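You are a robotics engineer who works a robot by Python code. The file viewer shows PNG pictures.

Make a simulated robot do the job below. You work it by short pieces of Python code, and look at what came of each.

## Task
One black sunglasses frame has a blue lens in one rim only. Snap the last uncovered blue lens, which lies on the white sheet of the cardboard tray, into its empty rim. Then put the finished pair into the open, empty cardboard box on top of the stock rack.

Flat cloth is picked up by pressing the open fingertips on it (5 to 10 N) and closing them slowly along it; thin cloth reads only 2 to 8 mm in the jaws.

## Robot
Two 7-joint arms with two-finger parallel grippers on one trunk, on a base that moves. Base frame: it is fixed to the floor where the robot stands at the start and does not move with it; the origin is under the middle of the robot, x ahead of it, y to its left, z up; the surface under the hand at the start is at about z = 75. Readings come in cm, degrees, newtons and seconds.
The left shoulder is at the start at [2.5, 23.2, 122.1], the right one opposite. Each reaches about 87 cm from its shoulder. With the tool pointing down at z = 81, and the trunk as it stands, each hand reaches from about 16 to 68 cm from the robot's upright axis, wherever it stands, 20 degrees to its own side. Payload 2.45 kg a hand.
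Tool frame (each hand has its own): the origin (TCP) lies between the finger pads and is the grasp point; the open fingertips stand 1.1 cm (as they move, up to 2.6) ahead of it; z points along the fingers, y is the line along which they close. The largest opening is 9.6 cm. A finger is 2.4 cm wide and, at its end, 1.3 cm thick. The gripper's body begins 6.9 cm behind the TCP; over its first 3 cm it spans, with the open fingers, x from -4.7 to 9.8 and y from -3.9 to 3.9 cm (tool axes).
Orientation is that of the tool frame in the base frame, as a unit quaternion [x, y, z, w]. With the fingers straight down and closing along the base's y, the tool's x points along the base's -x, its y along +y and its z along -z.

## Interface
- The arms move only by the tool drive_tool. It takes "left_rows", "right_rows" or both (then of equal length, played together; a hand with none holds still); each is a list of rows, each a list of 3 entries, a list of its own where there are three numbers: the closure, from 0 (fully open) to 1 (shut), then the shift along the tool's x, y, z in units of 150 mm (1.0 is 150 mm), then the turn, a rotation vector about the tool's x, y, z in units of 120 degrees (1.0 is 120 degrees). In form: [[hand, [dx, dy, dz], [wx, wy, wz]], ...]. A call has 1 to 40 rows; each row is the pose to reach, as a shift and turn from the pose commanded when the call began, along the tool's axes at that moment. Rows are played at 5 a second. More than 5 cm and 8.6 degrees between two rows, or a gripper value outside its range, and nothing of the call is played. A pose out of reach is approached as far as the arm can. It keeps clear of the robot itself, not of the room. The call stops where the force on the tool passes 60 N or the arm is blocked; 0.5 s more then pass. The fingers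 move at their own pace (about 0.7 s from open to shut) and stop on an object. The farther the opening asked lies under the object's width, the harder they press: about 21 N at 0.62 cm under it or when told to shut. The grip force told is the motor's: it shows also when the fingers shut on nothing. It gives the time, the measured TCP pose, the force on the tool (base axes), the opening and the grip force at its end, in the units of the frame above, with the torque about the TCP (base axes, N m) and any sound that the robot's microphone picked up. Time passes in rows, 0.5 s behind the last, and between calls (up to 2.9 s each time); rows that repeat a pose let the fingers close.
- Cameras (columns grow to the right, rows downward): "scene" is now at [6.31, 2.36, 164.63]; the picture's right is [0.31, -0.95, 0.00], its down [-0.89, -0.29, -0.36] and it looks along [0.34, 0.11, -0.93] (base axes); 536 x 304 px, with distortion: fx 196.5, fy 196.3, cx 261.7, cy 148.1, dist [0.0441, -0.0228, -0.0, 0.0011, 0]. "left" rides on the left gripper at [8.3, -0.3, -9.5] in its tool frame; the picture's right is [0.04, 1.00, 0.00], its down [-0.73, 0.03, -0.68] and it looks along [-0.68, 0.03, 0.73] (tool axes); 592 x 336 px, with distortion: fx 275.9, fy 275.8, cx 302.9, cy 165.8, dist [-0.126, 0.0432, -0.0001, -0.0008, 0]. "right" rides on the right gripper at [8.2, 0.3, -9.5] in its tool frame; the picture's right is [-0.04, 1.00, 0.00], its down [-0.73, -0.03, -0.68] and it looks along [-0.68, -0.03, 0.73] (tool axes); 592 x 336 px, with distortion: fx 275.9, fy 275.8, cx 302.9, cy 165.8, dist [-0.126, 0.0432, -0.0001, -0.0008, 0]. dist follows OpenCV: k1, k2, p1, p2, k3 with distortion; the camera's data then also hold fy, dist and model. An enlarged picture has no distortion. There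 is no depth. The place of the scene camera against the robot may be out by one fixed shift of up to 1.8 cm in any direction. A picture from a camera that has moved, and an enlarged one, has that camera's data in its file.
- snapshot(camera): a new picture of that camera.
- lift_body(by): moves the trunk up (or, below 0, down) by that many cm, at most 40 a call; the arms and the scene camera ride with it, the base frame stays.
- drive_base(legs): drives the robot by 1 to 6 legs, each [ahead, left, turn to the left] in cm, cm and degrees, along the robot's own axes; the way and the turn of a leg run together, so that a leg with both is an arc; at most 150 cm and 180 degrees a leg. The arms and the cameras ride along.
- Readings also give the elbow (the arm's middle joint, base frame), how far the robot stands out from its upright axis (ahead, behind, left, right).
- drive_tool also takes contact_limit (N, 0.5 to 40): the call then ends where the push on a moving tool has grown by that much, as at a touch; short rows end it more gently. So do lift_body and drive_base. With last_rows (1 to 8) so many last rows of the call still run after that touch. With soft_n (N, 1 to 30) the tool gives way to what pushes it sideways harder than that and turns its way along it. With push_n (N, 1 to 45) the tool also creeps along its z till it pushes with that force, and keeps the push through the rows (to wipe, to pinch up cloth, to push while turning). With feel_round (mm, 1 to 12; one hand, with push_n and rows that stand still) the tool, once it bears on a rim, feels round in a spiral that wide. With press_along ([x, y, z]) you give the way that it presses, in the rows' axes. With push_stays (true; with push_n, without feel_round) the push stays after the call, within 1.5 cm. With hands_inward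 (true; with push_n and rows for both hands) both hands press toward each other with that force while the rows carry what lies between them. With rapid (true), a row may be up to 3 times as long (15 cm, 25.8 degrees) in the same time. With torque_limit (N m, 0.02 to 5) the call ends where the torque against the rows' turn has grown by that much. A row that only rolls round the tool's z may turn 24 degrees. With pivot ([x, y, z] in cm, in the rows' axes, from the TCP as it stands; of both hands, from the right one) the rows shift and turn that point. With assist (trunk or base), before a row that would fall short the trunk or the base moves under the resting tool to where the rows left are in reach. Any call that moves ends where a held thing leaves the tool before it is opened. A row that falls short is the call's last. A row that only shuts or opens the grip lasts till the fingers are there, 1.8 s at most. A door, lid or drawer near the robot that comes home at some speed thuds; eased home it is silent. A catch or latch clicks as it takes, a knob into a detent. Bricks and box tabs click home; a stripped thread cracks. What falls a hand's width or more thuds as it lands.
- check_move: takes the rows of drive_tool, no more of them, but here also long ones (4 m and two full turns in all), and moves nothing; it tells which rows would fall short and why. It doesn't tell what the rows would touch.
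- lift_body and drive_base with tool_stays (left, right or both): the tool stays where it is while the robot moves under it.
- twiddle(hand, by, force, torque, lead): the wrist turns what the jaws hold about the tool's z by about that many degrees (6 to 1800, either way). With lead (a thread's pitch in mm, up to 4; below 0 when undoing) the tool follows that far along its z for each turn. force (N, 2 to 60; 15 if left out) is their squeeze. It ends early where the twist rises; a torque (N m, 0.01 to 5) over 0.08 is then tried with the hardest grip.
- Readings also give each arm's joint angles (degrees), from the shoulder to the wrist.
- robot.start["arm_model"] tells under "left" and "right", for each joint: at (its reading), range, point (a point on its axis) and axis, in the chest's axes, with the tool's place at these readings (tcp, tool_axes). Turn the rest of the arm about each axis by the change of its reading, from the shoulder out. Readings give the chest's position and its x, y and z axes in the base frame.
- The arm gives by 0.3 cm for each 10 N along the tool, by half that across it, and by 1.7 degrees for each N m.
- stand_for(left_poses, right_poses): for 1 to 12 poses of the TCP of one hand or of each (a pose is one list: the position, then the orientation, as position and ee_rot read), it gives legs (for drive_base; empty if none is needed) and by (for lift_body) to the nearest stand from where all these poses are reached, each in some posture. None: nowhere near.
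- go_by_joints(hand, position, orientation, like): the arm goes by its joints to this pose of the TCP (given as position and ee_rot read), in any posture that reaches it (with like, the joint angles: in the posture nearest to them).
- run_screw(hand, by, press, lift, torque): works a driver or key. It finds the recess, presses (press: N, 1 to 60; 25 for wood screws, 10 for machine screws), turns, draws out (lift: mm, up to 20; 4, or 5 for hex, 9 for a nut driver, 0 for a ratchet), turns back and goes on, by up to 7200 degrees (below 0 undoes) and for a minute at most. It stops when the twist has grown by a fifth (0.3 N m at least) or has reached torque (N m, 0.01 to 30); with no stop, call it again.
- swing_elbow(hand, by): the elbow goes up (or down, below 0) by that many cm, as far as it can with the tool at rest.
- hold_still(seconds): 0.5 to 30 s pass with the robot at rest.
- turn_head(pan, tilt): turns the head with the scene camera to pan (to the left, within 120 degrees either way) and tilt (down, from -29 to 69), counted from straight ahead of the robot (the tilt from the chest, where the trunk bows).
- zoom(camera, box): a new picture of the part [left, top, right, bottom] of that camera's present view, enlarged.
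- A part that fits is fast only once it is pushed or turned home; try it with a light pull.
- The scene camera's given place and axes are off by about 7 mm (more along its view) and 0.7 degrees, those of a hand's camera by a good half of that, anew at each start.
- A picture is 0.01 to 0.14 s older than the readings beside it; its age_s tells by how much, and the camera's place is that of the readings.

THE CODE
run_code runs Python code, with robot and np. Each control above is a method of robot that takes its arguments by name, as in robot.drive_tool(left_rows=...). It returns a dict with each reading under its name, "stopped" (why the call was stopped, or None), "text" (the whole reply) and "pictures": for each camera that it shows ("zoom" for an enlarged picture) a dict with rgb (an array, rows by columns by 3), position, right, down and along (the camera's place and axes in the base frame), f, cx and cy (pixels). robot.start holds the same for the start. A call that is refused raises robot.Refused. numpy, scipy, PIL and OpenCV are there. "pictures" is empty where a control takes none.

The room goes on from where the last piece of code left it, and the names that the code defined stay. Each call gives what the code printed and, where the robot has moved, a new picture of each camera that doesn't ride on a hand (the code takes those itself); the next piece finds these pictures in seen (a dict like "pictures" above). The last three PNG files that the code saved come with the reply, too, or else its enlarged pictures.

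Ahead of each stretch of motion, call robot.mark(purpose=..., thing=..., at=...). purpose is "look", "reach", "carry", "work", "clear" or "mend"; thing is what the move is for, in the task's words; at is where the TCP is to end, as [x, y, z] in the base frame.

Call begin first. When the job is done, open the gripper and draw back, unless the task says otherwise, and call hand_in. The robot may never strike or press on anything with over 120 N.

Request:
begin()

```text
The code runs in /workdir/runs/start0.
t: 0.0
left_position: [44.62, 34.88, 98.57]
left_ee_rot: [0.0, 1.0, 0.0, -0.001]
left_wrist_force: [0.1, 1.0, -0.7]
left_torque: [0.01, 0.02, 0.0]
left_finger_gap: 9.65
left_grasp_force: 0.1
left_joint angles: [43.1, 53.7, -30.2, 109.1, 68.9, -113.7, 36.5]
left_elbow: [18.63, 50.2, 107.66]
right_position: [45.23, -3.36, 97.53]
right_ee_rot: [-0.001, 1.0, -0.001, 0.0]
right_wrist_force: [0.0, 0.1, 0.8]
right_torque: [-0.02, 0.01, -0.02]
right_finger_gap: 9.6
right_grasp_force: 0.0
right_joint angles: [107.4, 18.5, -115.9, 101.0, -78.1, 67.3, -103.3]
right_elbow: [35.11, -31.31, 130.08]
trunk travel left (down, up): [-38.8, 17.8]
robot x, y, heading: [0.26, -0.06, 0.1]
stands out: [49.9, 27.6, 58.4, 38.2]
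chest position: [0.94, 0.23, 122.06]
chest axes: [[0.9996, -0.0001, -0.0268], [0.0, 1.0, -0.0019], [0.0268, 0.0019, 0.9996]]
head pan, tilt: [18.2, 68.8]
at 0 s; pictures: scene
```

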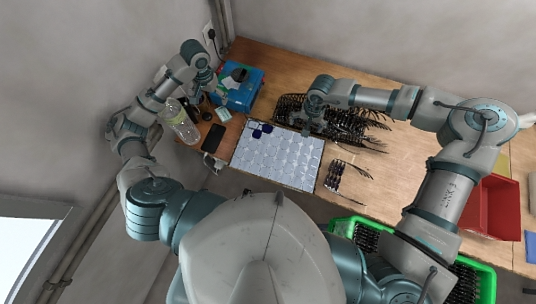

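```python
import numpy as np, cv2
from PIL import Image
print(robot.start.keys())
for k,v in robot.start['pictures'].items():
    print(k, {a:(b if a!='rgb' else b.shape) for a,b in v.items()})
print(robot.start['arm_model'])
def save(p,name,s=1):
    im=Image.fromarray(p['rgb'] if isinstance(p,dict) else p)
    if s!=1: im=im.resize((int(im.width*s),int(im.height*s)),Image.LANCZOS)
    im.save(name)
r=robot.snapshot(camera='scene'); S0=r['pictures']['scene']; save(S0,'s0.png',3)
r=robot.snapshot(camera='left'); L0=r['pictures']['left']; save(L0,'l0.png',2)
r=robot.snapshot(camera='right'); R0=r['pictures']['right']; save(R0,'r0.png',2)
```

```text
dict_keys(['stopped', 'text', 't', 'left_position', 'left_ee_rot', 'left_wrist_force', 'left_torque', 'left_finger_gap', 'left_grasp_force', 'left_joint angles', 'left_elbow', 'right_position', 'right_ee_rot', 'right_wrist_force', 'right_torque', 'right_finger_gap', 'right_grasp_force', 'right_joint angles', 'right_elbow', 'trunk travel left (down, up)', 'robot x, y, heading', 'stands out', 'chest position', 'chest axes', 'head pan, tilt', 'pictures', 'arm_model'])
scene {'position': array([  6.31,   2.36, 164.63]), 'right': array([ 3.130e-01, -9.498e-01,  6.000e-04]), 'down': array([-0.8866, -0.2924, -0.3583]), 'along': array([ 0.3405,  0.1117, -0.9336]), 'f': 196.5, 'cx': 261.7, 'cy': 148.1, 'fy': 196.3, 'dist': array([ 0.0441, -0.0228, -0.    ,  0.0011,  0.    ]), 'model': 'radial', 'age_s': 0.052, 'rgb': (304, 536, 3)}
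right {'position': array([ 36.95,  -2.86, 107.12]), 'right': array([ 0.0403,  0.9992, -0.0014]), 'down': array([ 0.7346, -0.0287,  0.6779]), 'along': array([ 0.6773, -0.0283, -0.7351]), 'f': 275.9, 'cx': 302.9, 'cy': 165.8, 'fy': 275.8, 'dist': array([-1.26e-01,  4.32e-02, -1.00e-04, -8.00e-04,  0.00e+00]), 'model': 'radial', 'age_s': 0.036, 'rgb': (336, 592, 3)}
left {'position': array([ 36.3 ,  34.55, 107.97]), 'right': array([-4.030e-02,  9.992e-01, -6.000e-04]), 'down': array([0.7347, 0.0299, 0.6778]), 'along': array([ 0.6773,  0.0269, -0.7353]), 'f': 275.9, 'cx': 302.9, 'cy': 165.8, 'fy': 275.8, 'dist': array([-1.26e-01,  4.32e-02, -1.00e-04, -8.00e-04,  0.00e+00]), 'model': 'radial', 'age_s': 0.026, 'rgb': (336, 592, 3)}
{'left': {'at': [43.11, 53.67, -30.17, 109.09, 68.86, -113.71, 36.48], 'range': [[-66.0, 170.0], [-23.0, 147.0], [-147.0, 147.0], [2.0, 144.0], [-164.0, 164.0], [-115.0, 115.0], [-172.0, 172.0]], 'point': [[1.52, 15.91, 0.15], [1.52, 23.01, 0.16], [5.7, 31.31, -4.26], [18.23, 49.78, -13.67], [27.64, 46.27, -10.32], [43.23, 34.52, -1.23], [43.39, 34.53, -6.73]], 'axis': [[0.0001, -1.0, -0.0019], [0.7273, -0.0013, 0.6863], [-0.4065, -0.8064, 0.4294], [0.1124, -0.5106, -0.8525], [-0.7239, 0.5456, -0.4222], [-0.5943, -0.804, -0.02], [-0.0296, -0.0029, 0.9996]], 'slides': [False, False, False, False, False, False, False], 'tcp': [43.84, 34.58, -21.88], 'tool_axes': [[-0.9996, 0.0, -0.0296], [-0.0001, 1.0, 0.0029], [0.0296, 0.0029, -0.9996]]}, 'right': {'at': [107.35, 18.45, -115.88, 100.95, -78.15, 67.3, -103.28], 'range': [[-66.0, 170.0], [-23.0, 147.0], [-147.0, 147.0], [2.0, 144.0], [-164.0, 164.0], [-115.0, 115.0], [-172.0, 172.0]], 'point': [[1.52, -16.37, 0.09], [1.52, -23.47, 0.07], [10.83, -26.73, 3.02], [33.78, -31.75, 8.89], [38.99, -23.09, 5.73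], [43.81, -3.73, -2.39], [43.98, -3.72, -7.89]], 'axis': [[0.0001, -1.0, -0.0019], [0.302, 0.0018, -0.9533], [0.9043, -0.317, 0.2859], [-0.14, 0.4124, 0.9002], [0.224, 0.8987, -0.3769], [-0.9727, 0.2304, -0.0287], [0.0301, 0.0027, -0.9995]], 'slides': [False, False, False, False, False, False, False], 'tcp': [44.43, -3.67, -23.04], 'tool_axes': [[-0.9995, 0.0008, -0.0301], [0.0007, 1.0, 0.0027], [0.0301, 0.0027, -0.9995]]}}
at 0 s; pictures: s0.png, l0.png, r0.png
```

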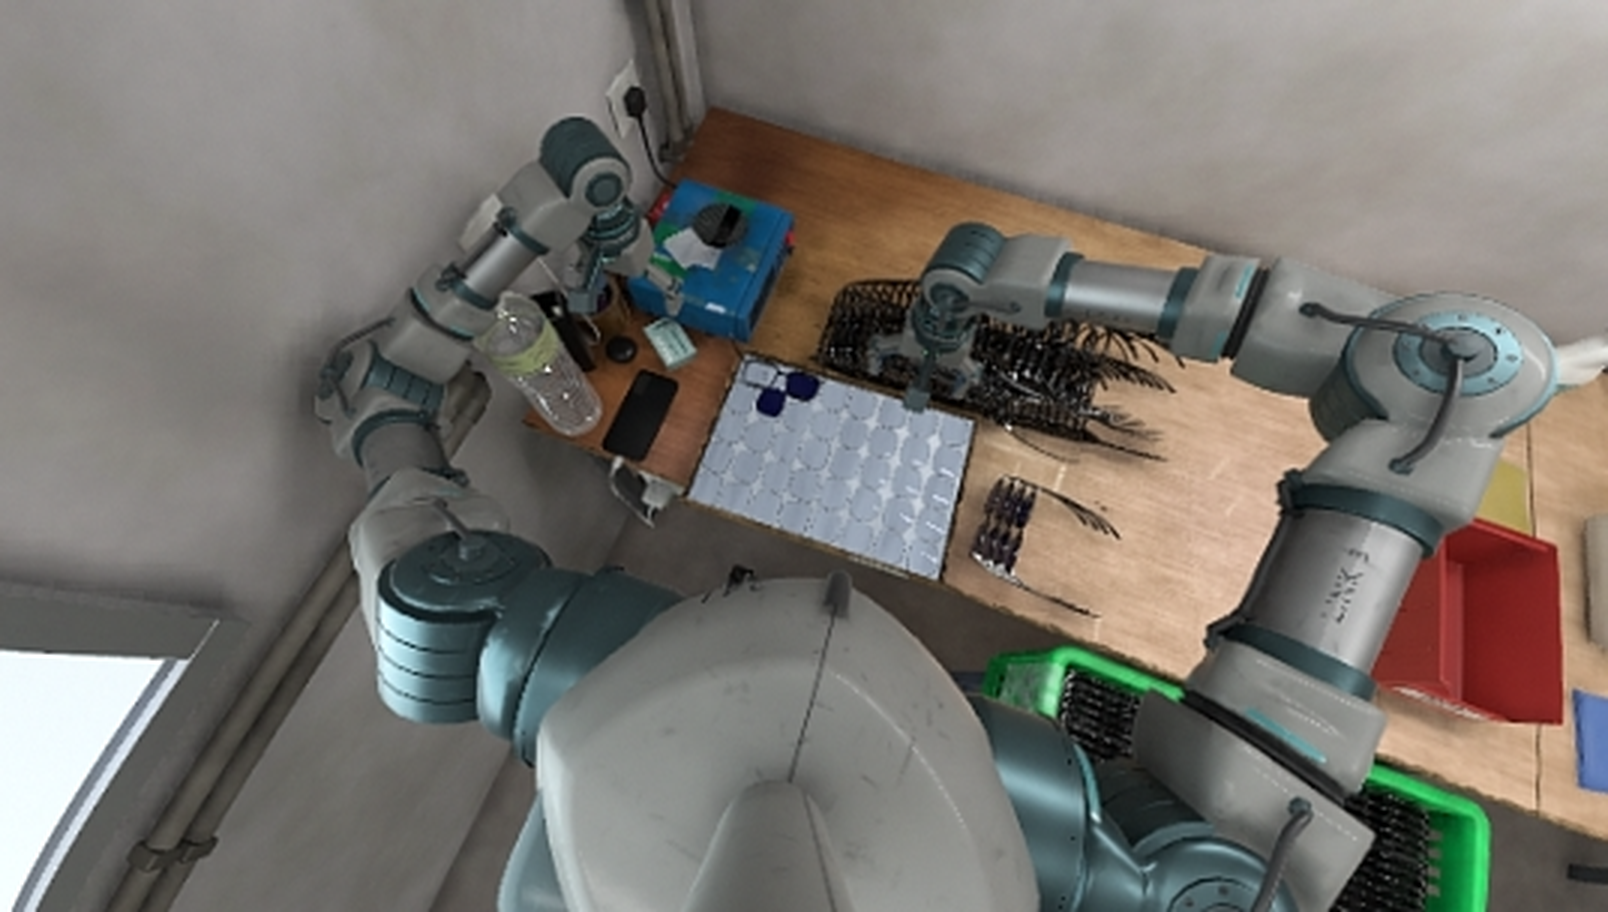

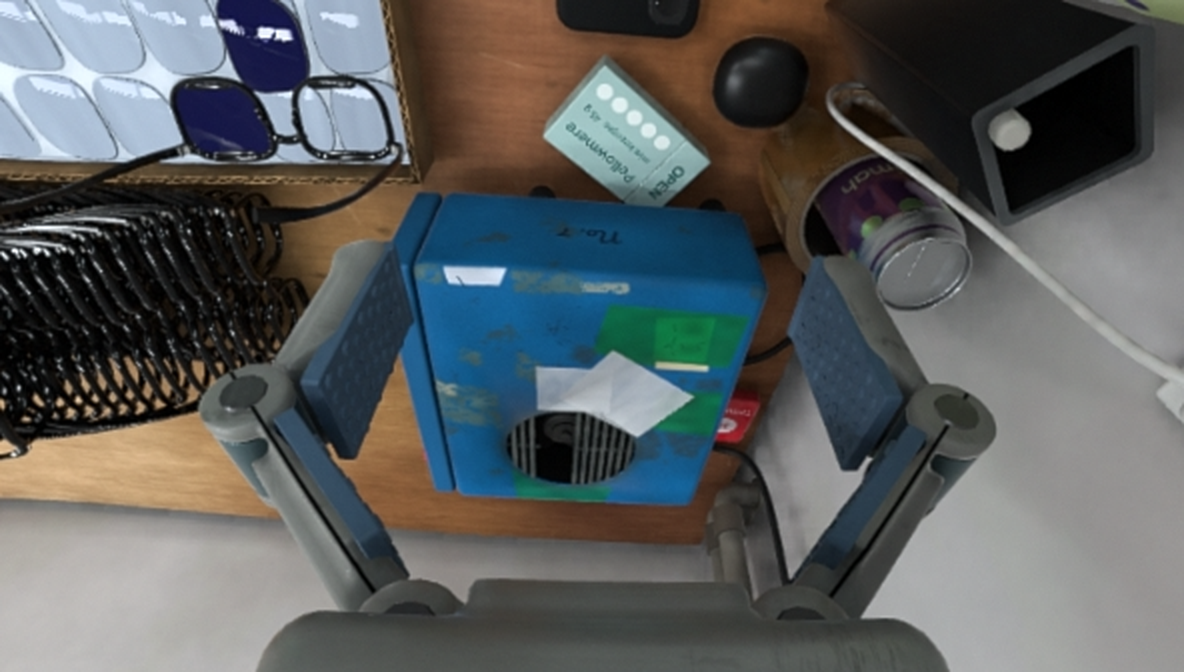

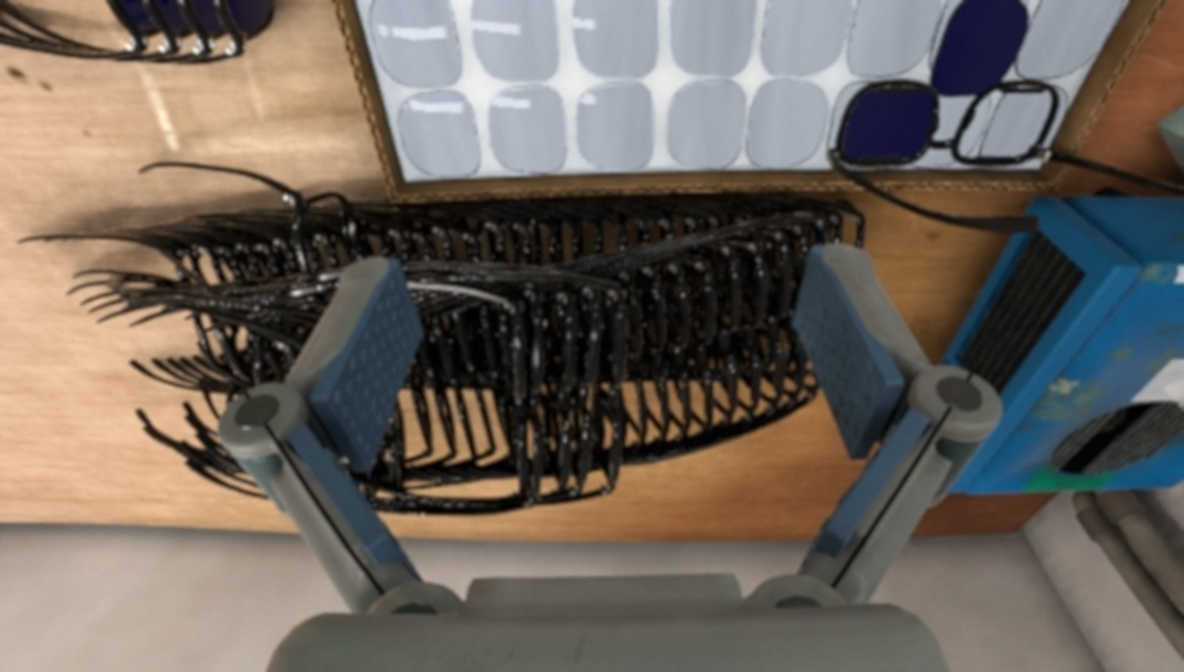

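```python
def zoom(cam,box,name=None,s=1):
    r=robot.zoom(camera=cam,box=box); p=r['pictures']['zoom']
    if name: save(p,name,s)
    return p
Zs=zoom('scene',[230,100,300,150],'zs.png')
Zl=zoom('left',[60,0,230,120],'zl.png')
Zr=zoom('right',[400,0,570,120],'zr.png')
for z in (Zs,Zl,Zr): print({a:(b if a!='rgb' else b.shape) for a,b in z.items()})
```

```text
{'position': array([  6.31,   2.36, 164.63]), 'right': array([ 3.130e-01, -9.498e-01,  6.000e-04]), 'down': array([-0.8866, -0.2924, -0.3583]), 'along': array([ 0.3405,  0.1117, -0.9336]), 'f': 1205.8, 'cx': 248.0, 'cy': 294.7, 'age_s': 0.052, 'rgb': (306, 536, 3)}
{'position': array([ 36.3 ,  34.55, 107.97]), 'right': array([-4.030e-02,  9.992e-01, -6.000e-04]), 'down': array([0.7347, 0.0299, 0.6778]), 'along': array([ 0.6773,  0.0269, -0.7353]), 'f': 679.8, 'cx': 715.0, 'cy': 448.8, 'age_s': 0.026, 'rgb': (335, 592, 3)}
{'position': array([ 36.95,  -2.86, 107.12]), 'right': array([ 0.0403,  0.9992, -0.0014]), 'down': array([ 0.7346, -0.0287,  0.6779]), 'along': array([ 0.6773, -0.0283, -0.7351]), 'f': 678.9, 'cx': -188.6, 'cy': 449.5, 'age_s': 0.036, 'rgb': (335, 592, 3)}
at 0 s; pictures: zs.png, zl.png, zr.png
```

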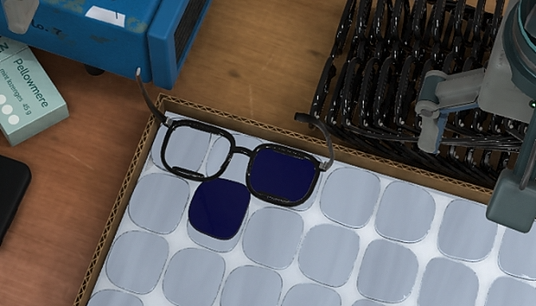

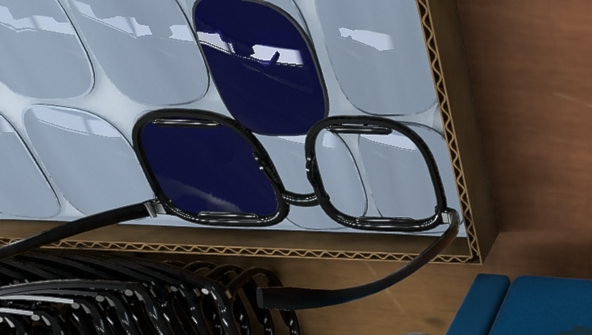

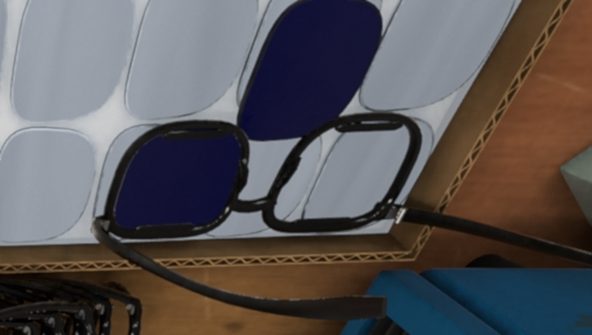

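```python
Zs2=zoom('scene',[243,114,279,142],'zs.png',2)
Zl2=zoom('left',[135,28,215,90],'zl.png',2)
Zr2=zoom('right',[465,30,545,92],'zr.png',2)
for z in (Zs2,Zl2,Zr2): print({a:(b if a!='rgb' else b.shape) for a,b in z.items()})
```

```text
{'position': array([  6.31,   2.36, 164.63]), 'right': array([ 3.130e-01, -9.498e-01,  6.000e-04]), 'down': array([-0.8866, -0.2924, -0.3583]), 'along': array([ 0.3405,  0.1117, -0.9336]), 'f': 2143.8, 'cx': 275.7, 'cy': 372.3, 'age_s': 0.052, 'rgb': (306, 536, 3)}
{'position': array([ 36.3 ,  34.55, 107.97]), 'right': array([-4.030e-02,  9.992e-01, -6.000e-04]), 'down': array([0.7347, 0.0299, 0.6778]), 'along': array([ 0.6773,  0.0269, -0.7353]), 'f': 1315.6, 'cx': 938.3, 'cy': 703.8, 'age_s': 0.026, 'rgb': (335, 592, 3)}
{'position': array([ 36.95,  -2.86, 107.12]), 'right': array([ 0.0403,  0.9992, -0.0014]), 'down': array([ 0.7346, -0.0287,  0.6779]), 'along': array([ 0.6773, -0.0283, -0.7351]), 'f': 1287.3, 'cx': -724.4, 'cy': 697.1, 'age_s': 0.036, 'rgb': (335, 592, 3)}
at 0 s; pictures: zs.png, zl.png, zr.png
```

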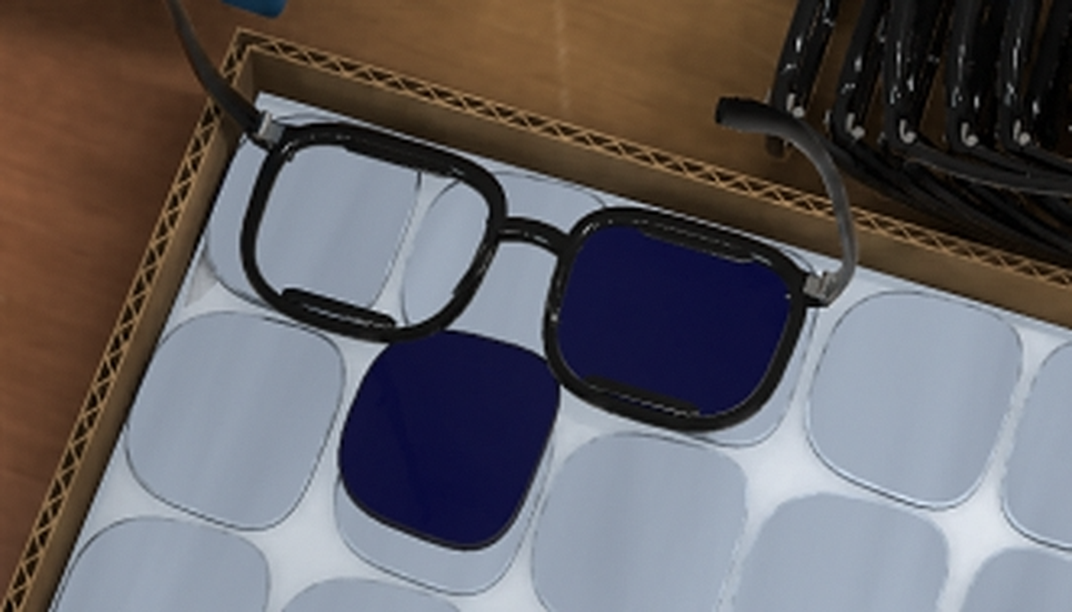

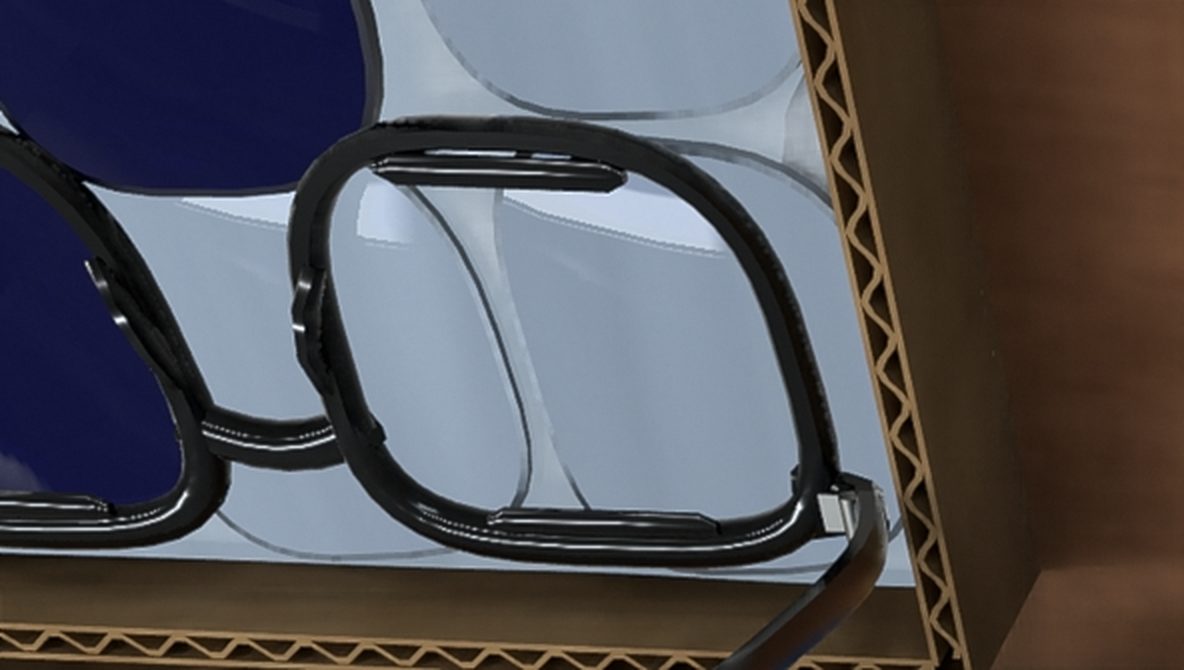

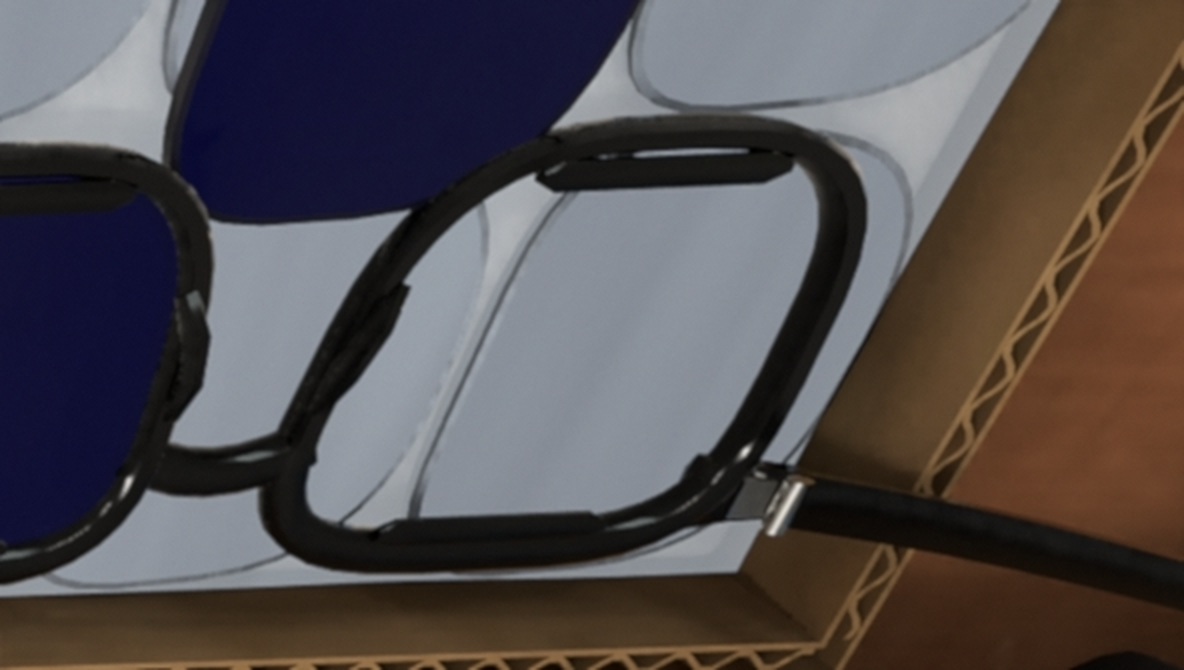

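```python
from scipy.spatial.transform import Rotation as Rot
def ray(p,u,v):
    f=p['f']; fy=p.get('fy',f)
    if 'dist' in p and p['dist'] is not None:
        K=np.array([[f,0,p['cx']],[0,fy,p['cy']],[0,0,1]])
        x,y=cv2.undistortPoints(np.array([[[u,v]]],float),K,np.array(p['dist'],float))[0,0]
    else:
        x=(u-p['cx'])/f; y=(v-p['cy'])/fy
    d=np.array(p['right'])*x+np.array(p['down'])*y+np.array(p['along'])
    return np.array(p['position'],float), d/np.linalg.norm(d)
def onz(p,u,v,z):
    o,d=ray(p,u,v); return o+d*(z-o[2])/d[2]
def proj(p,P):
    P=np.atleast_2d(np.array(P,float))-p['position']
    X=P@p['right'];Y=P@p['down'];Z=P@p['along']
    x=X/Z;y=Y/Z
    if 'dist' in p and p['dist'] is not None:
        k1,k2,p1,p2,k3=p['dist']; r2=x*x+y*y; s=1+k1*r2+k2*r2**2+k3*r2**3
        x,y=x*s+2*p1*x*y+p2*(r2+2*x*x), y*s+p1*(r2+2*y*y)+2*p2*x*y
    return np.stack([x*p['f']+p['cx'],y*p.get('fy',p['f'])+p['cy']],-1)
def tri(obs):
    A=np.zeros((3,3));b=np.zeros(3);rs=[]
    for p,u,v in obs:
        o,d=ray(p,u,v); M=np.eye(3)-np.outer(d,d); A+=M;b+=M@o; rs.append((o,M))
    X=np.linalg.solve(A,b)
    return X,[round(float(np.linalg.norm(M@(X-o))),2) for o,M in rs]
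def h(p,u,v): return (p,(u+.5)/2-.5,(v+.5)/2-.5)
np.set_printoptions(precision=2,suppress=True)
pts={
'lipB_in':[(288,291),(627,177),(792,160)],
'lipB_nose':[(396,323),(372,168),(537,178)],
'lipT_out':[(348,146),(718,523),(603,519)],
'lipT_nose':[(452,174),(490,517),(380,528)],
'hinge':[(268,126),(848,513),(786,505)],
'bridge':[(530,230),(272,443),(215,470)],
'traycorner_top':[(240,28),(965,675),(825,662)],
'sheetcorner':[(258,92),None,(739,572)],
}
for k,v in pts.items():
    o=[h(p,*uv) for p,uv in zip((Zs2,Zl2,Zr2),v) if uv]
    print(k,tri(o), tri(o[1:]) if len(o)==3 else '')
def ortho(p,z,x0,x1,y0,y1,ppc=60):
    # top view: up=+x, left=+y
    H=int((x1-x0)*ppc);W=int((y1-y0)*ppc)
    xs=x1-(np.arange(H)+.5)/ppc; ys=y1-(np.arange(W)+.5)/ppc
    X,Y=np.meshgrid(xs,ys,indexing='ij')
    uv=proj(p,np.stack([X.ravel(),Y.ravel(),np.full(X.size,z)],1)).reshape(H,W,2).astype(np.float32)
    return cv2.remap(p['rgb'],uv[...,0],uv[...,1],cv2.INTER_CUBIC)
```

```text
lipB_in (array([46.76, 21.41, 77.44]), [0.53, 0.34, 0.42]) (array([46.81, 21.07, 77.34]), [0.23, 0.23])
lipB_nose (array([46.75, 18.72, 77.55]), [0.61, 0.36, 0.5]) (array([46.83, 18.32, 77.43]), [0.26, 0.26])
lipT_out (array([50.76, 21.35, 77.41]), [0.53, 0.34, 0.44]) (array([50.84, 21.03, 77.32]), [0.25, 0.25])
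lipT_nose (array([50.72, 18.73, 77.56]), [0.61, 0.35, 0.49]) (array([50.81, 18.34, 77.43]), [0.24, 0.24])
hinge (array([50.45, 23.13, 77.79]), [0.57, 0.4, 0.48]) (array([50.52, 22.77, 77.69]), [0.3, 0.3])
bridge (array([49.88, 16.51, 77.63]), [0.67, 0.36, 0.55]) (array([49.98, 16.08, 77.46]), [0.25, 0.25])
traycorner_top (array([52.3 , 24.34, 78.27]), [0.7, 0.48, 0.5]) (array([52.34, 23.91, 78.13]), [0.29, 0.29])
sheetcorner (array([52.75, 24.92, 75.12]), [0.18, 0.18])
at 0 s; pictures: none, as the robot has not moved
```

```python
Zl3=zoom('left',[95,0,175,55]); Zr3=zoom('right',[450,0,530,58])
def grid(im,x0,x1,y0,y1,ppc):
    im=im.copy()
    for x in range(int(np.ceil(x0)),int(x1)+1):
        r=int((x1-x)*ppc); cv2.line(im,(0,r),(12,r),(255,255,0),1); cv2.putText(im,str(x),(14,r+4),0,0.4,(255,0,0),1)
        for y in range(int(np.ceil(y0)),int(y1)+1):
            cv2.circle(im,(int((y1-y)*ppc),r),1,(255,0,0),-1)
    for y in range(int(np.ceil(y0)),int(y1)+1):
        c=int((y1-y)*ppc); cv2.putText(im,str(y),(c-8,14),0,0.4,(255,0,0),1)
    return im
B=(39,54,8,26)
for p,n in ((Zs2,'a'),(Zl,'b'),(Zr,'c')):
    save(grid(ortho(p,77.2,*B,60),*B,60),n+'.png')
```

```text
at 0 s; pictures: a.png, b.png, c.png
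```

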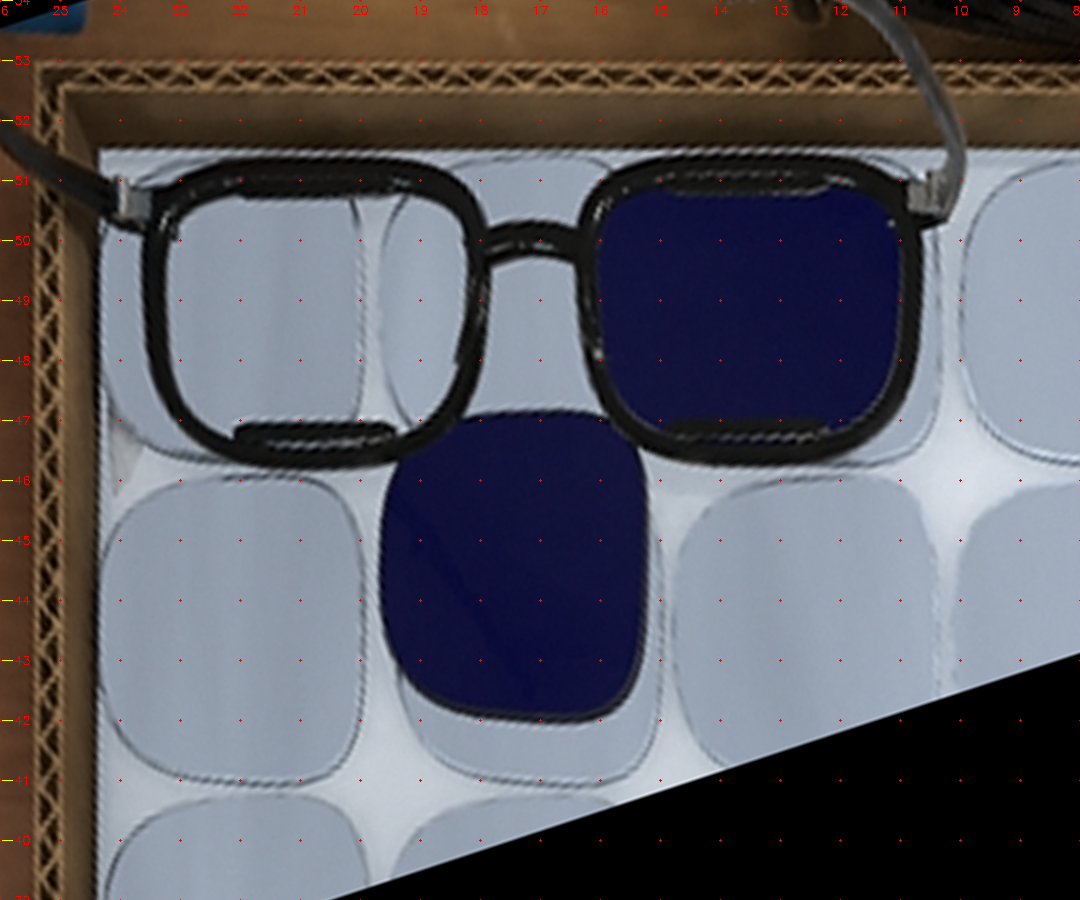

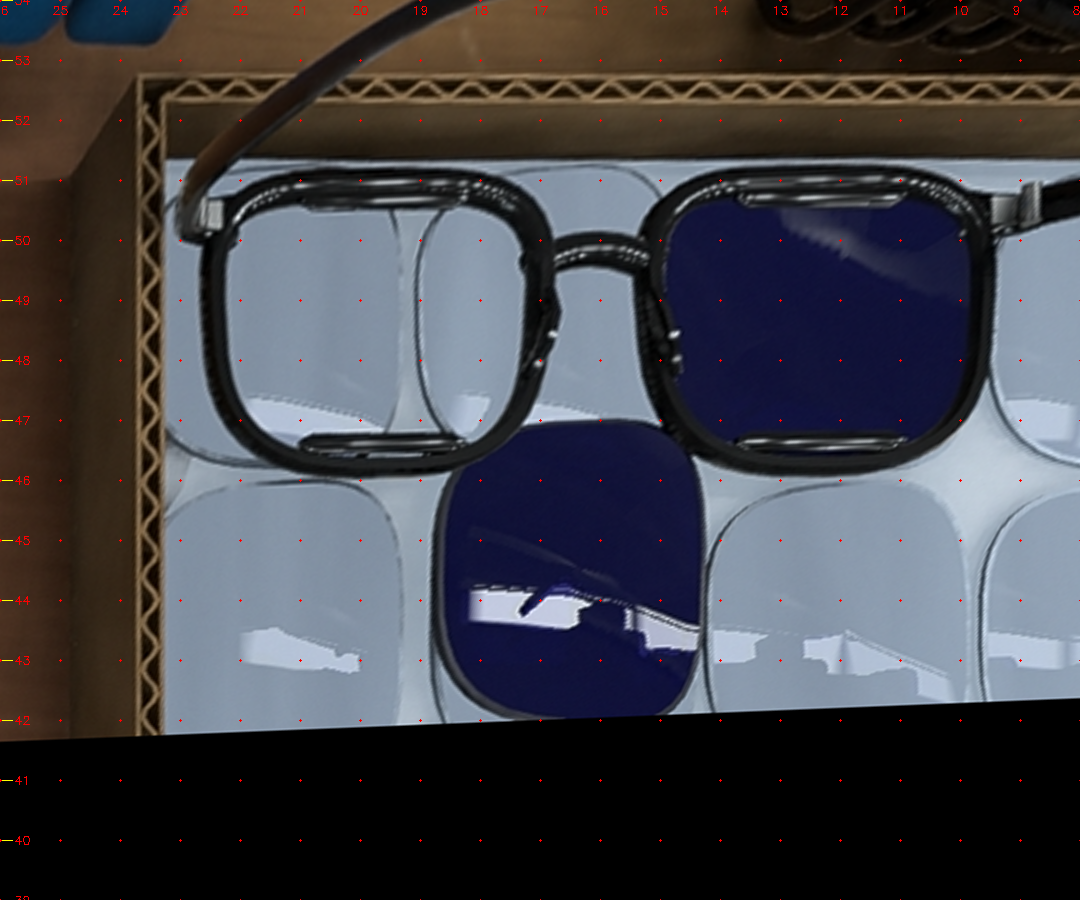

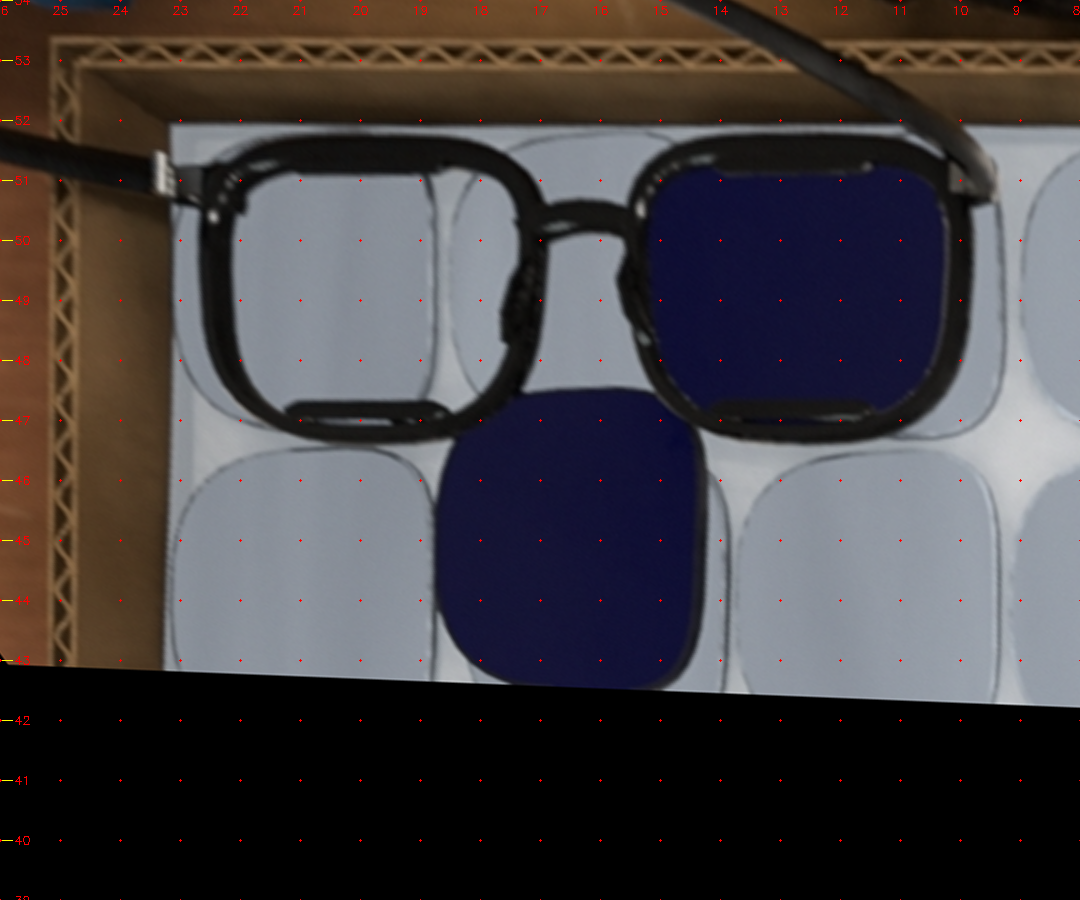

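```python
Zs3=zoom('scene',[236,100,286,140],'a.png',2)
Zl4=zoom('left',[0,40,210,150],'b.png',2)
Zr4=zoom('right',[400,30,592,140],'c.png',2)
```

```text
at 0 s; pictures: a.png, b.png, c.png
```

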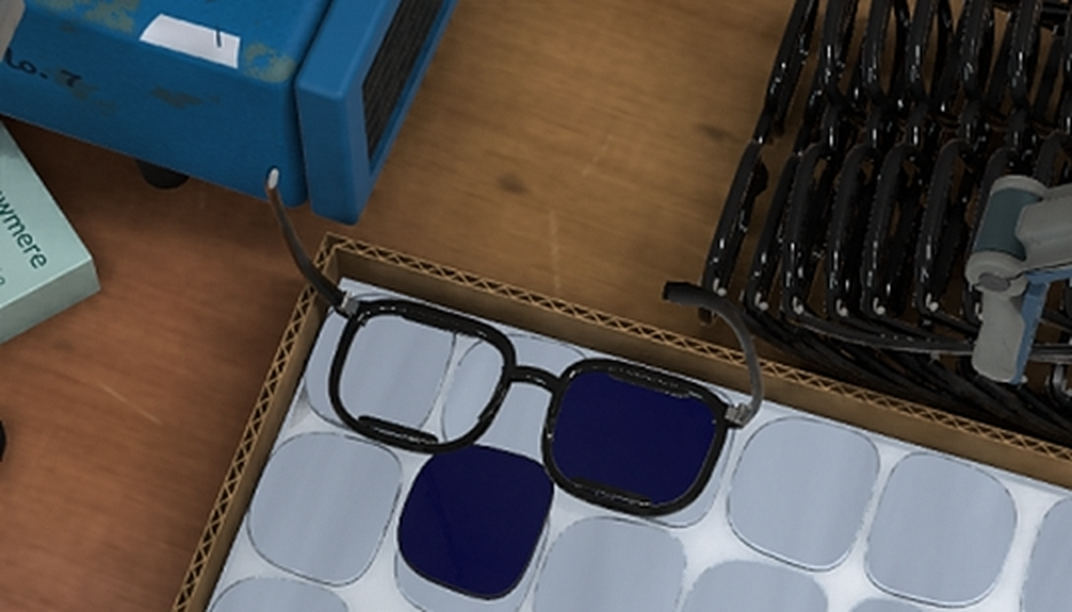

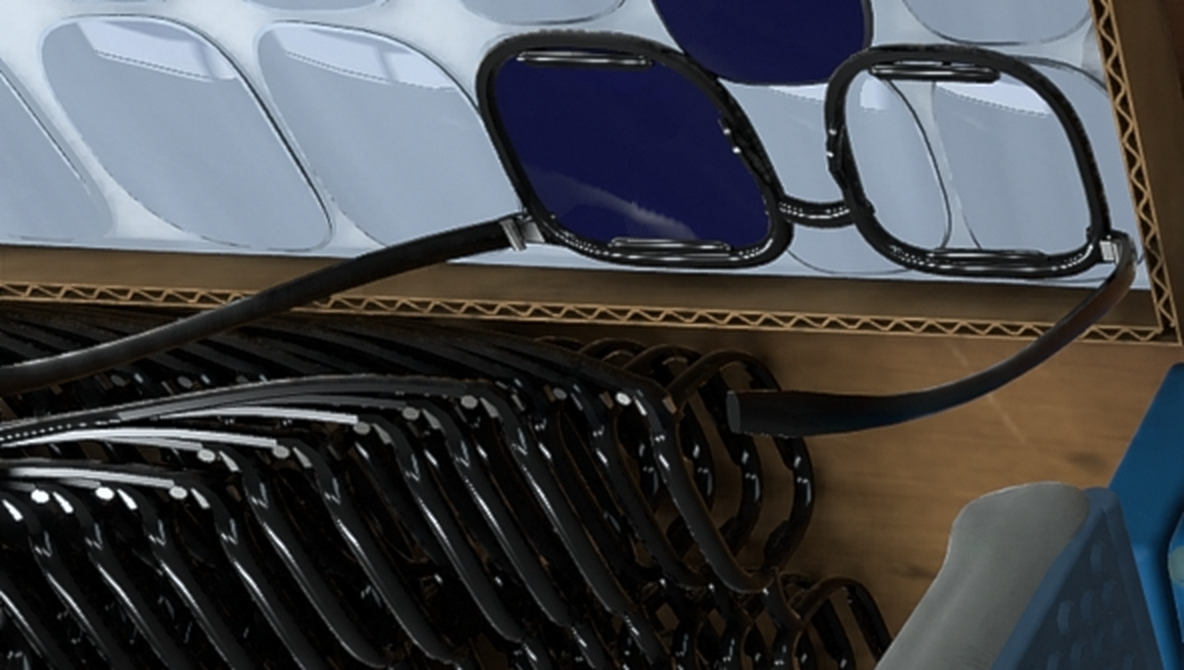

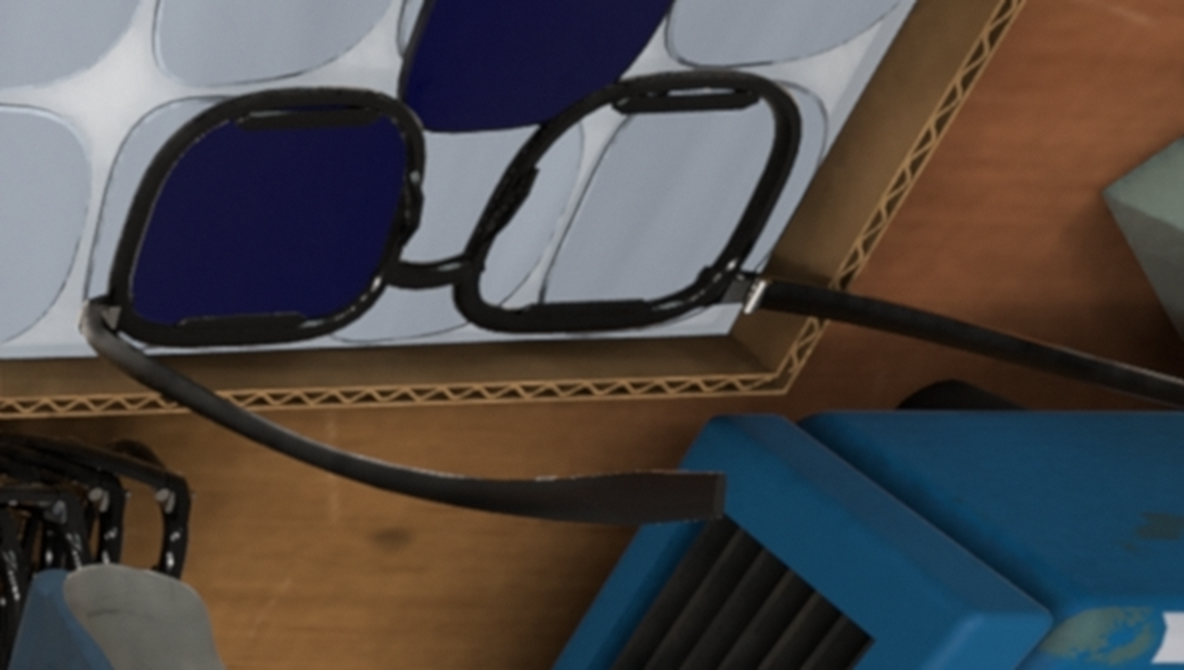

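```python
Zg1=zoom('scene',[280,85,340,140],'a.png',2)
Zg2=zoom('scene',[175,55,235,110],'b.png',2)
```

```text
at 0 s; pictures: a.png, b.png
```

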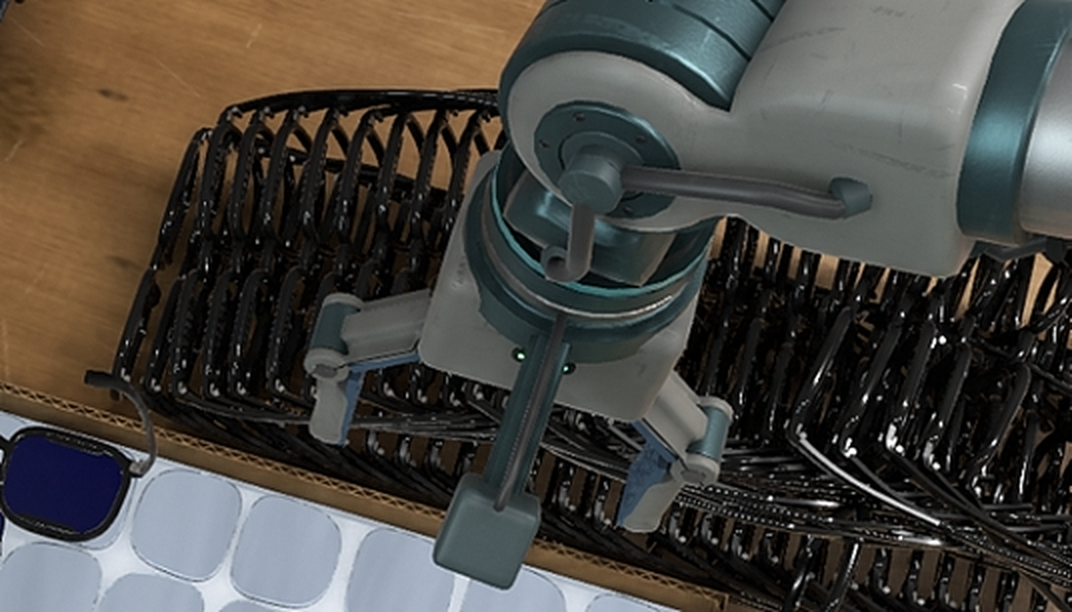

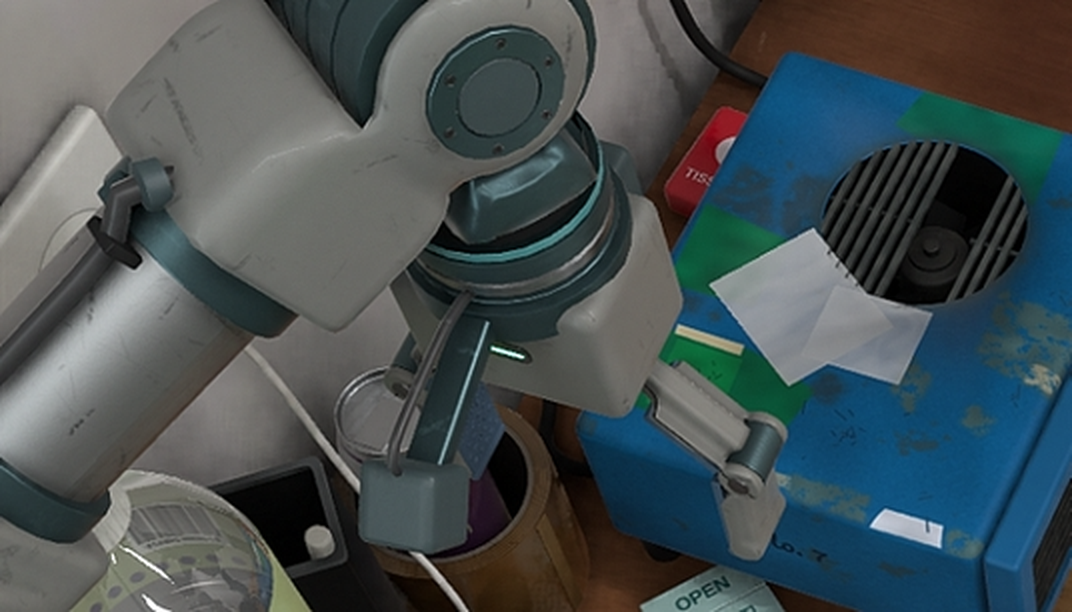

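```python
def sh(p,d):
    q=dict(p); q['position']=np.array(p['position'])+np.array(d); return q
dS=[0.0,-1.15,0]; dL=[0.27,0,0]; dR=[-0.27,0,0]
print('left tip',tri([h(sh(Zs3,dS),273,177),h(sh(Zl4,dL),734,412)]))
print('right tip',tri([h(sh(Zs3,dS),668,291),h(sh(Zr4,dR),720,496)]))
print('left hinge',tri([h(sh(Zs3,dS),344,303),h(sh(Zl4,dL),1120,250),h(sh(Zr4,dR),757,295)]))
print('right hinge',tri([h(sh(Zs3,dS),742,416),h(sh(Zl4,dL),514,234),h(sh(Zr4,dR),90,316)]))
# right temple curve: match right cam points to left cam polyline
def curve(pa,ptsa,pb,ptsb):
    ptsb=np.array(ptsb,float); t=np.linspace(0,len(ptsb)-1,300)
    B_=np.stack([np.interp(t,np.arange(len(ptsb)),ptsb[:,i]) for i in (0,1)],1)
    for a in ptsa:
        best=min((tri([h(pa,*a),h(pb,*b)]) for b in B_),key=lambda r:r[1][0])
        print(best)
curve(sh(Zr4,dR),[(130,365),(200,402),(300,450),(400,483),(500,497),(600,498),(720,496)],sh(Zs3,dS),[(748,415),(757,390),(752,355),(738,320),(720,300),(695,293),(668,291)])
print()
curve(sh(Zl4,dL),[(1110,295),(1060,345),(1000,382),(930,407),(850,415),(780,413),(734,412)],sh(Zs3,dS),[(340,298),(320,280),(300,255),(286,228),(276,203),(273,177)])
print('camera body',[onz(sh(Zg1,dS),(u+.5)/2-.5,(v+.5)/2-.5,108) for u,v in [(433,560),(512,590),(543,505),(462,473)]])
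print('body',[onz(sh(Zg1,dS),(u+.5)/2-.5,(v+.5)/2-.5,104.6) for u,v in [(420,358),(650,420)]])
print('knuckles',[onz(sh(Zg1,dS),(u+.5)/2-.5,(v+.5)/2-.5,100.3) for u,v in [(304,360),(720,470)]])
```

```text
left tip (array([46.57, 22.51, 91.52]), [0.04, 0.04])
right tip (array([45.96, 10.79, 92.52]), [0.01, 0.01])
left hinge (array([50.5 , 22.83, 77.63]), [0.14, 0.06, 0.12])
right hinge (array([50.52,  9.26, 77.72]), [0.14, 0.09, 0.12])
(array([49.53,  8.62, 81.81]), [0.0, 0.0])
(array([48.84,  8.71, 84.54]), [0.0, 0.0])
(array([48.19,  9.  , 87.32]), [0.0, 0.0])
(array([47.46,  9.19, 89.52]), [0.0, 0.0])
(array([46.53,  9.16, 91.43]), [0.0, 0.0])
(array([45.44,  8.83, 93.25]), [0.0, 0.0])
(array([44.37,  8.47, 94.99]), [0.0, 0.0])

(array([49.89, 23.78, 81.04]), [0.0, 0.0])
(array([49.32, 23.92, 84.31]), [0.0, 0.0])
(array([48.83, 23.74, 86.6 ]), [0.0, 0.0])
(array([48.26, 23.41, 88.41]), [0.03, 0.03])
(array([47.52, 23.  , 89.84]), [0.08, 0.08])
(array([46.92, 22.69, 90.88]), [0.06, 0.06])
(array([46.57, 22.51, 91.52]), [0.04, 0.04])
camera body [array([ 34.91,  -2.3 , 108.  ]), array([ 34.7 ,  -4.64, 108.  ]), array([ 37.57,  -4.86, 108.  ]), array([ 37.84,  -2.41, 108.  ])]
body [array([ 43.22,  -0.42, 104.6 ]), array([ 43.32,  -7.69, 104.6 ])]
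knuckles [array([ 44.57,   3.12, 100.3 ]), array([ 44.88, -10.9 , 100.3 ])]
at 0 s; pictures: none, as the robot has not moved
```

```python
Zl5=zoom('left',[140,44,190,76],'a.png',2)
Zr5=zoom('right',[470,46,520,78],'b.png',2)
Zs5=zoom('scene',[246,119,268,139],'c.png',2)
for z in (Zl5,Zr5,Zs5): print(z['f'])
```

```text
2504.8
2456.4
2813.7
at 0 s; pictures: a.png, b.png, c.png
```

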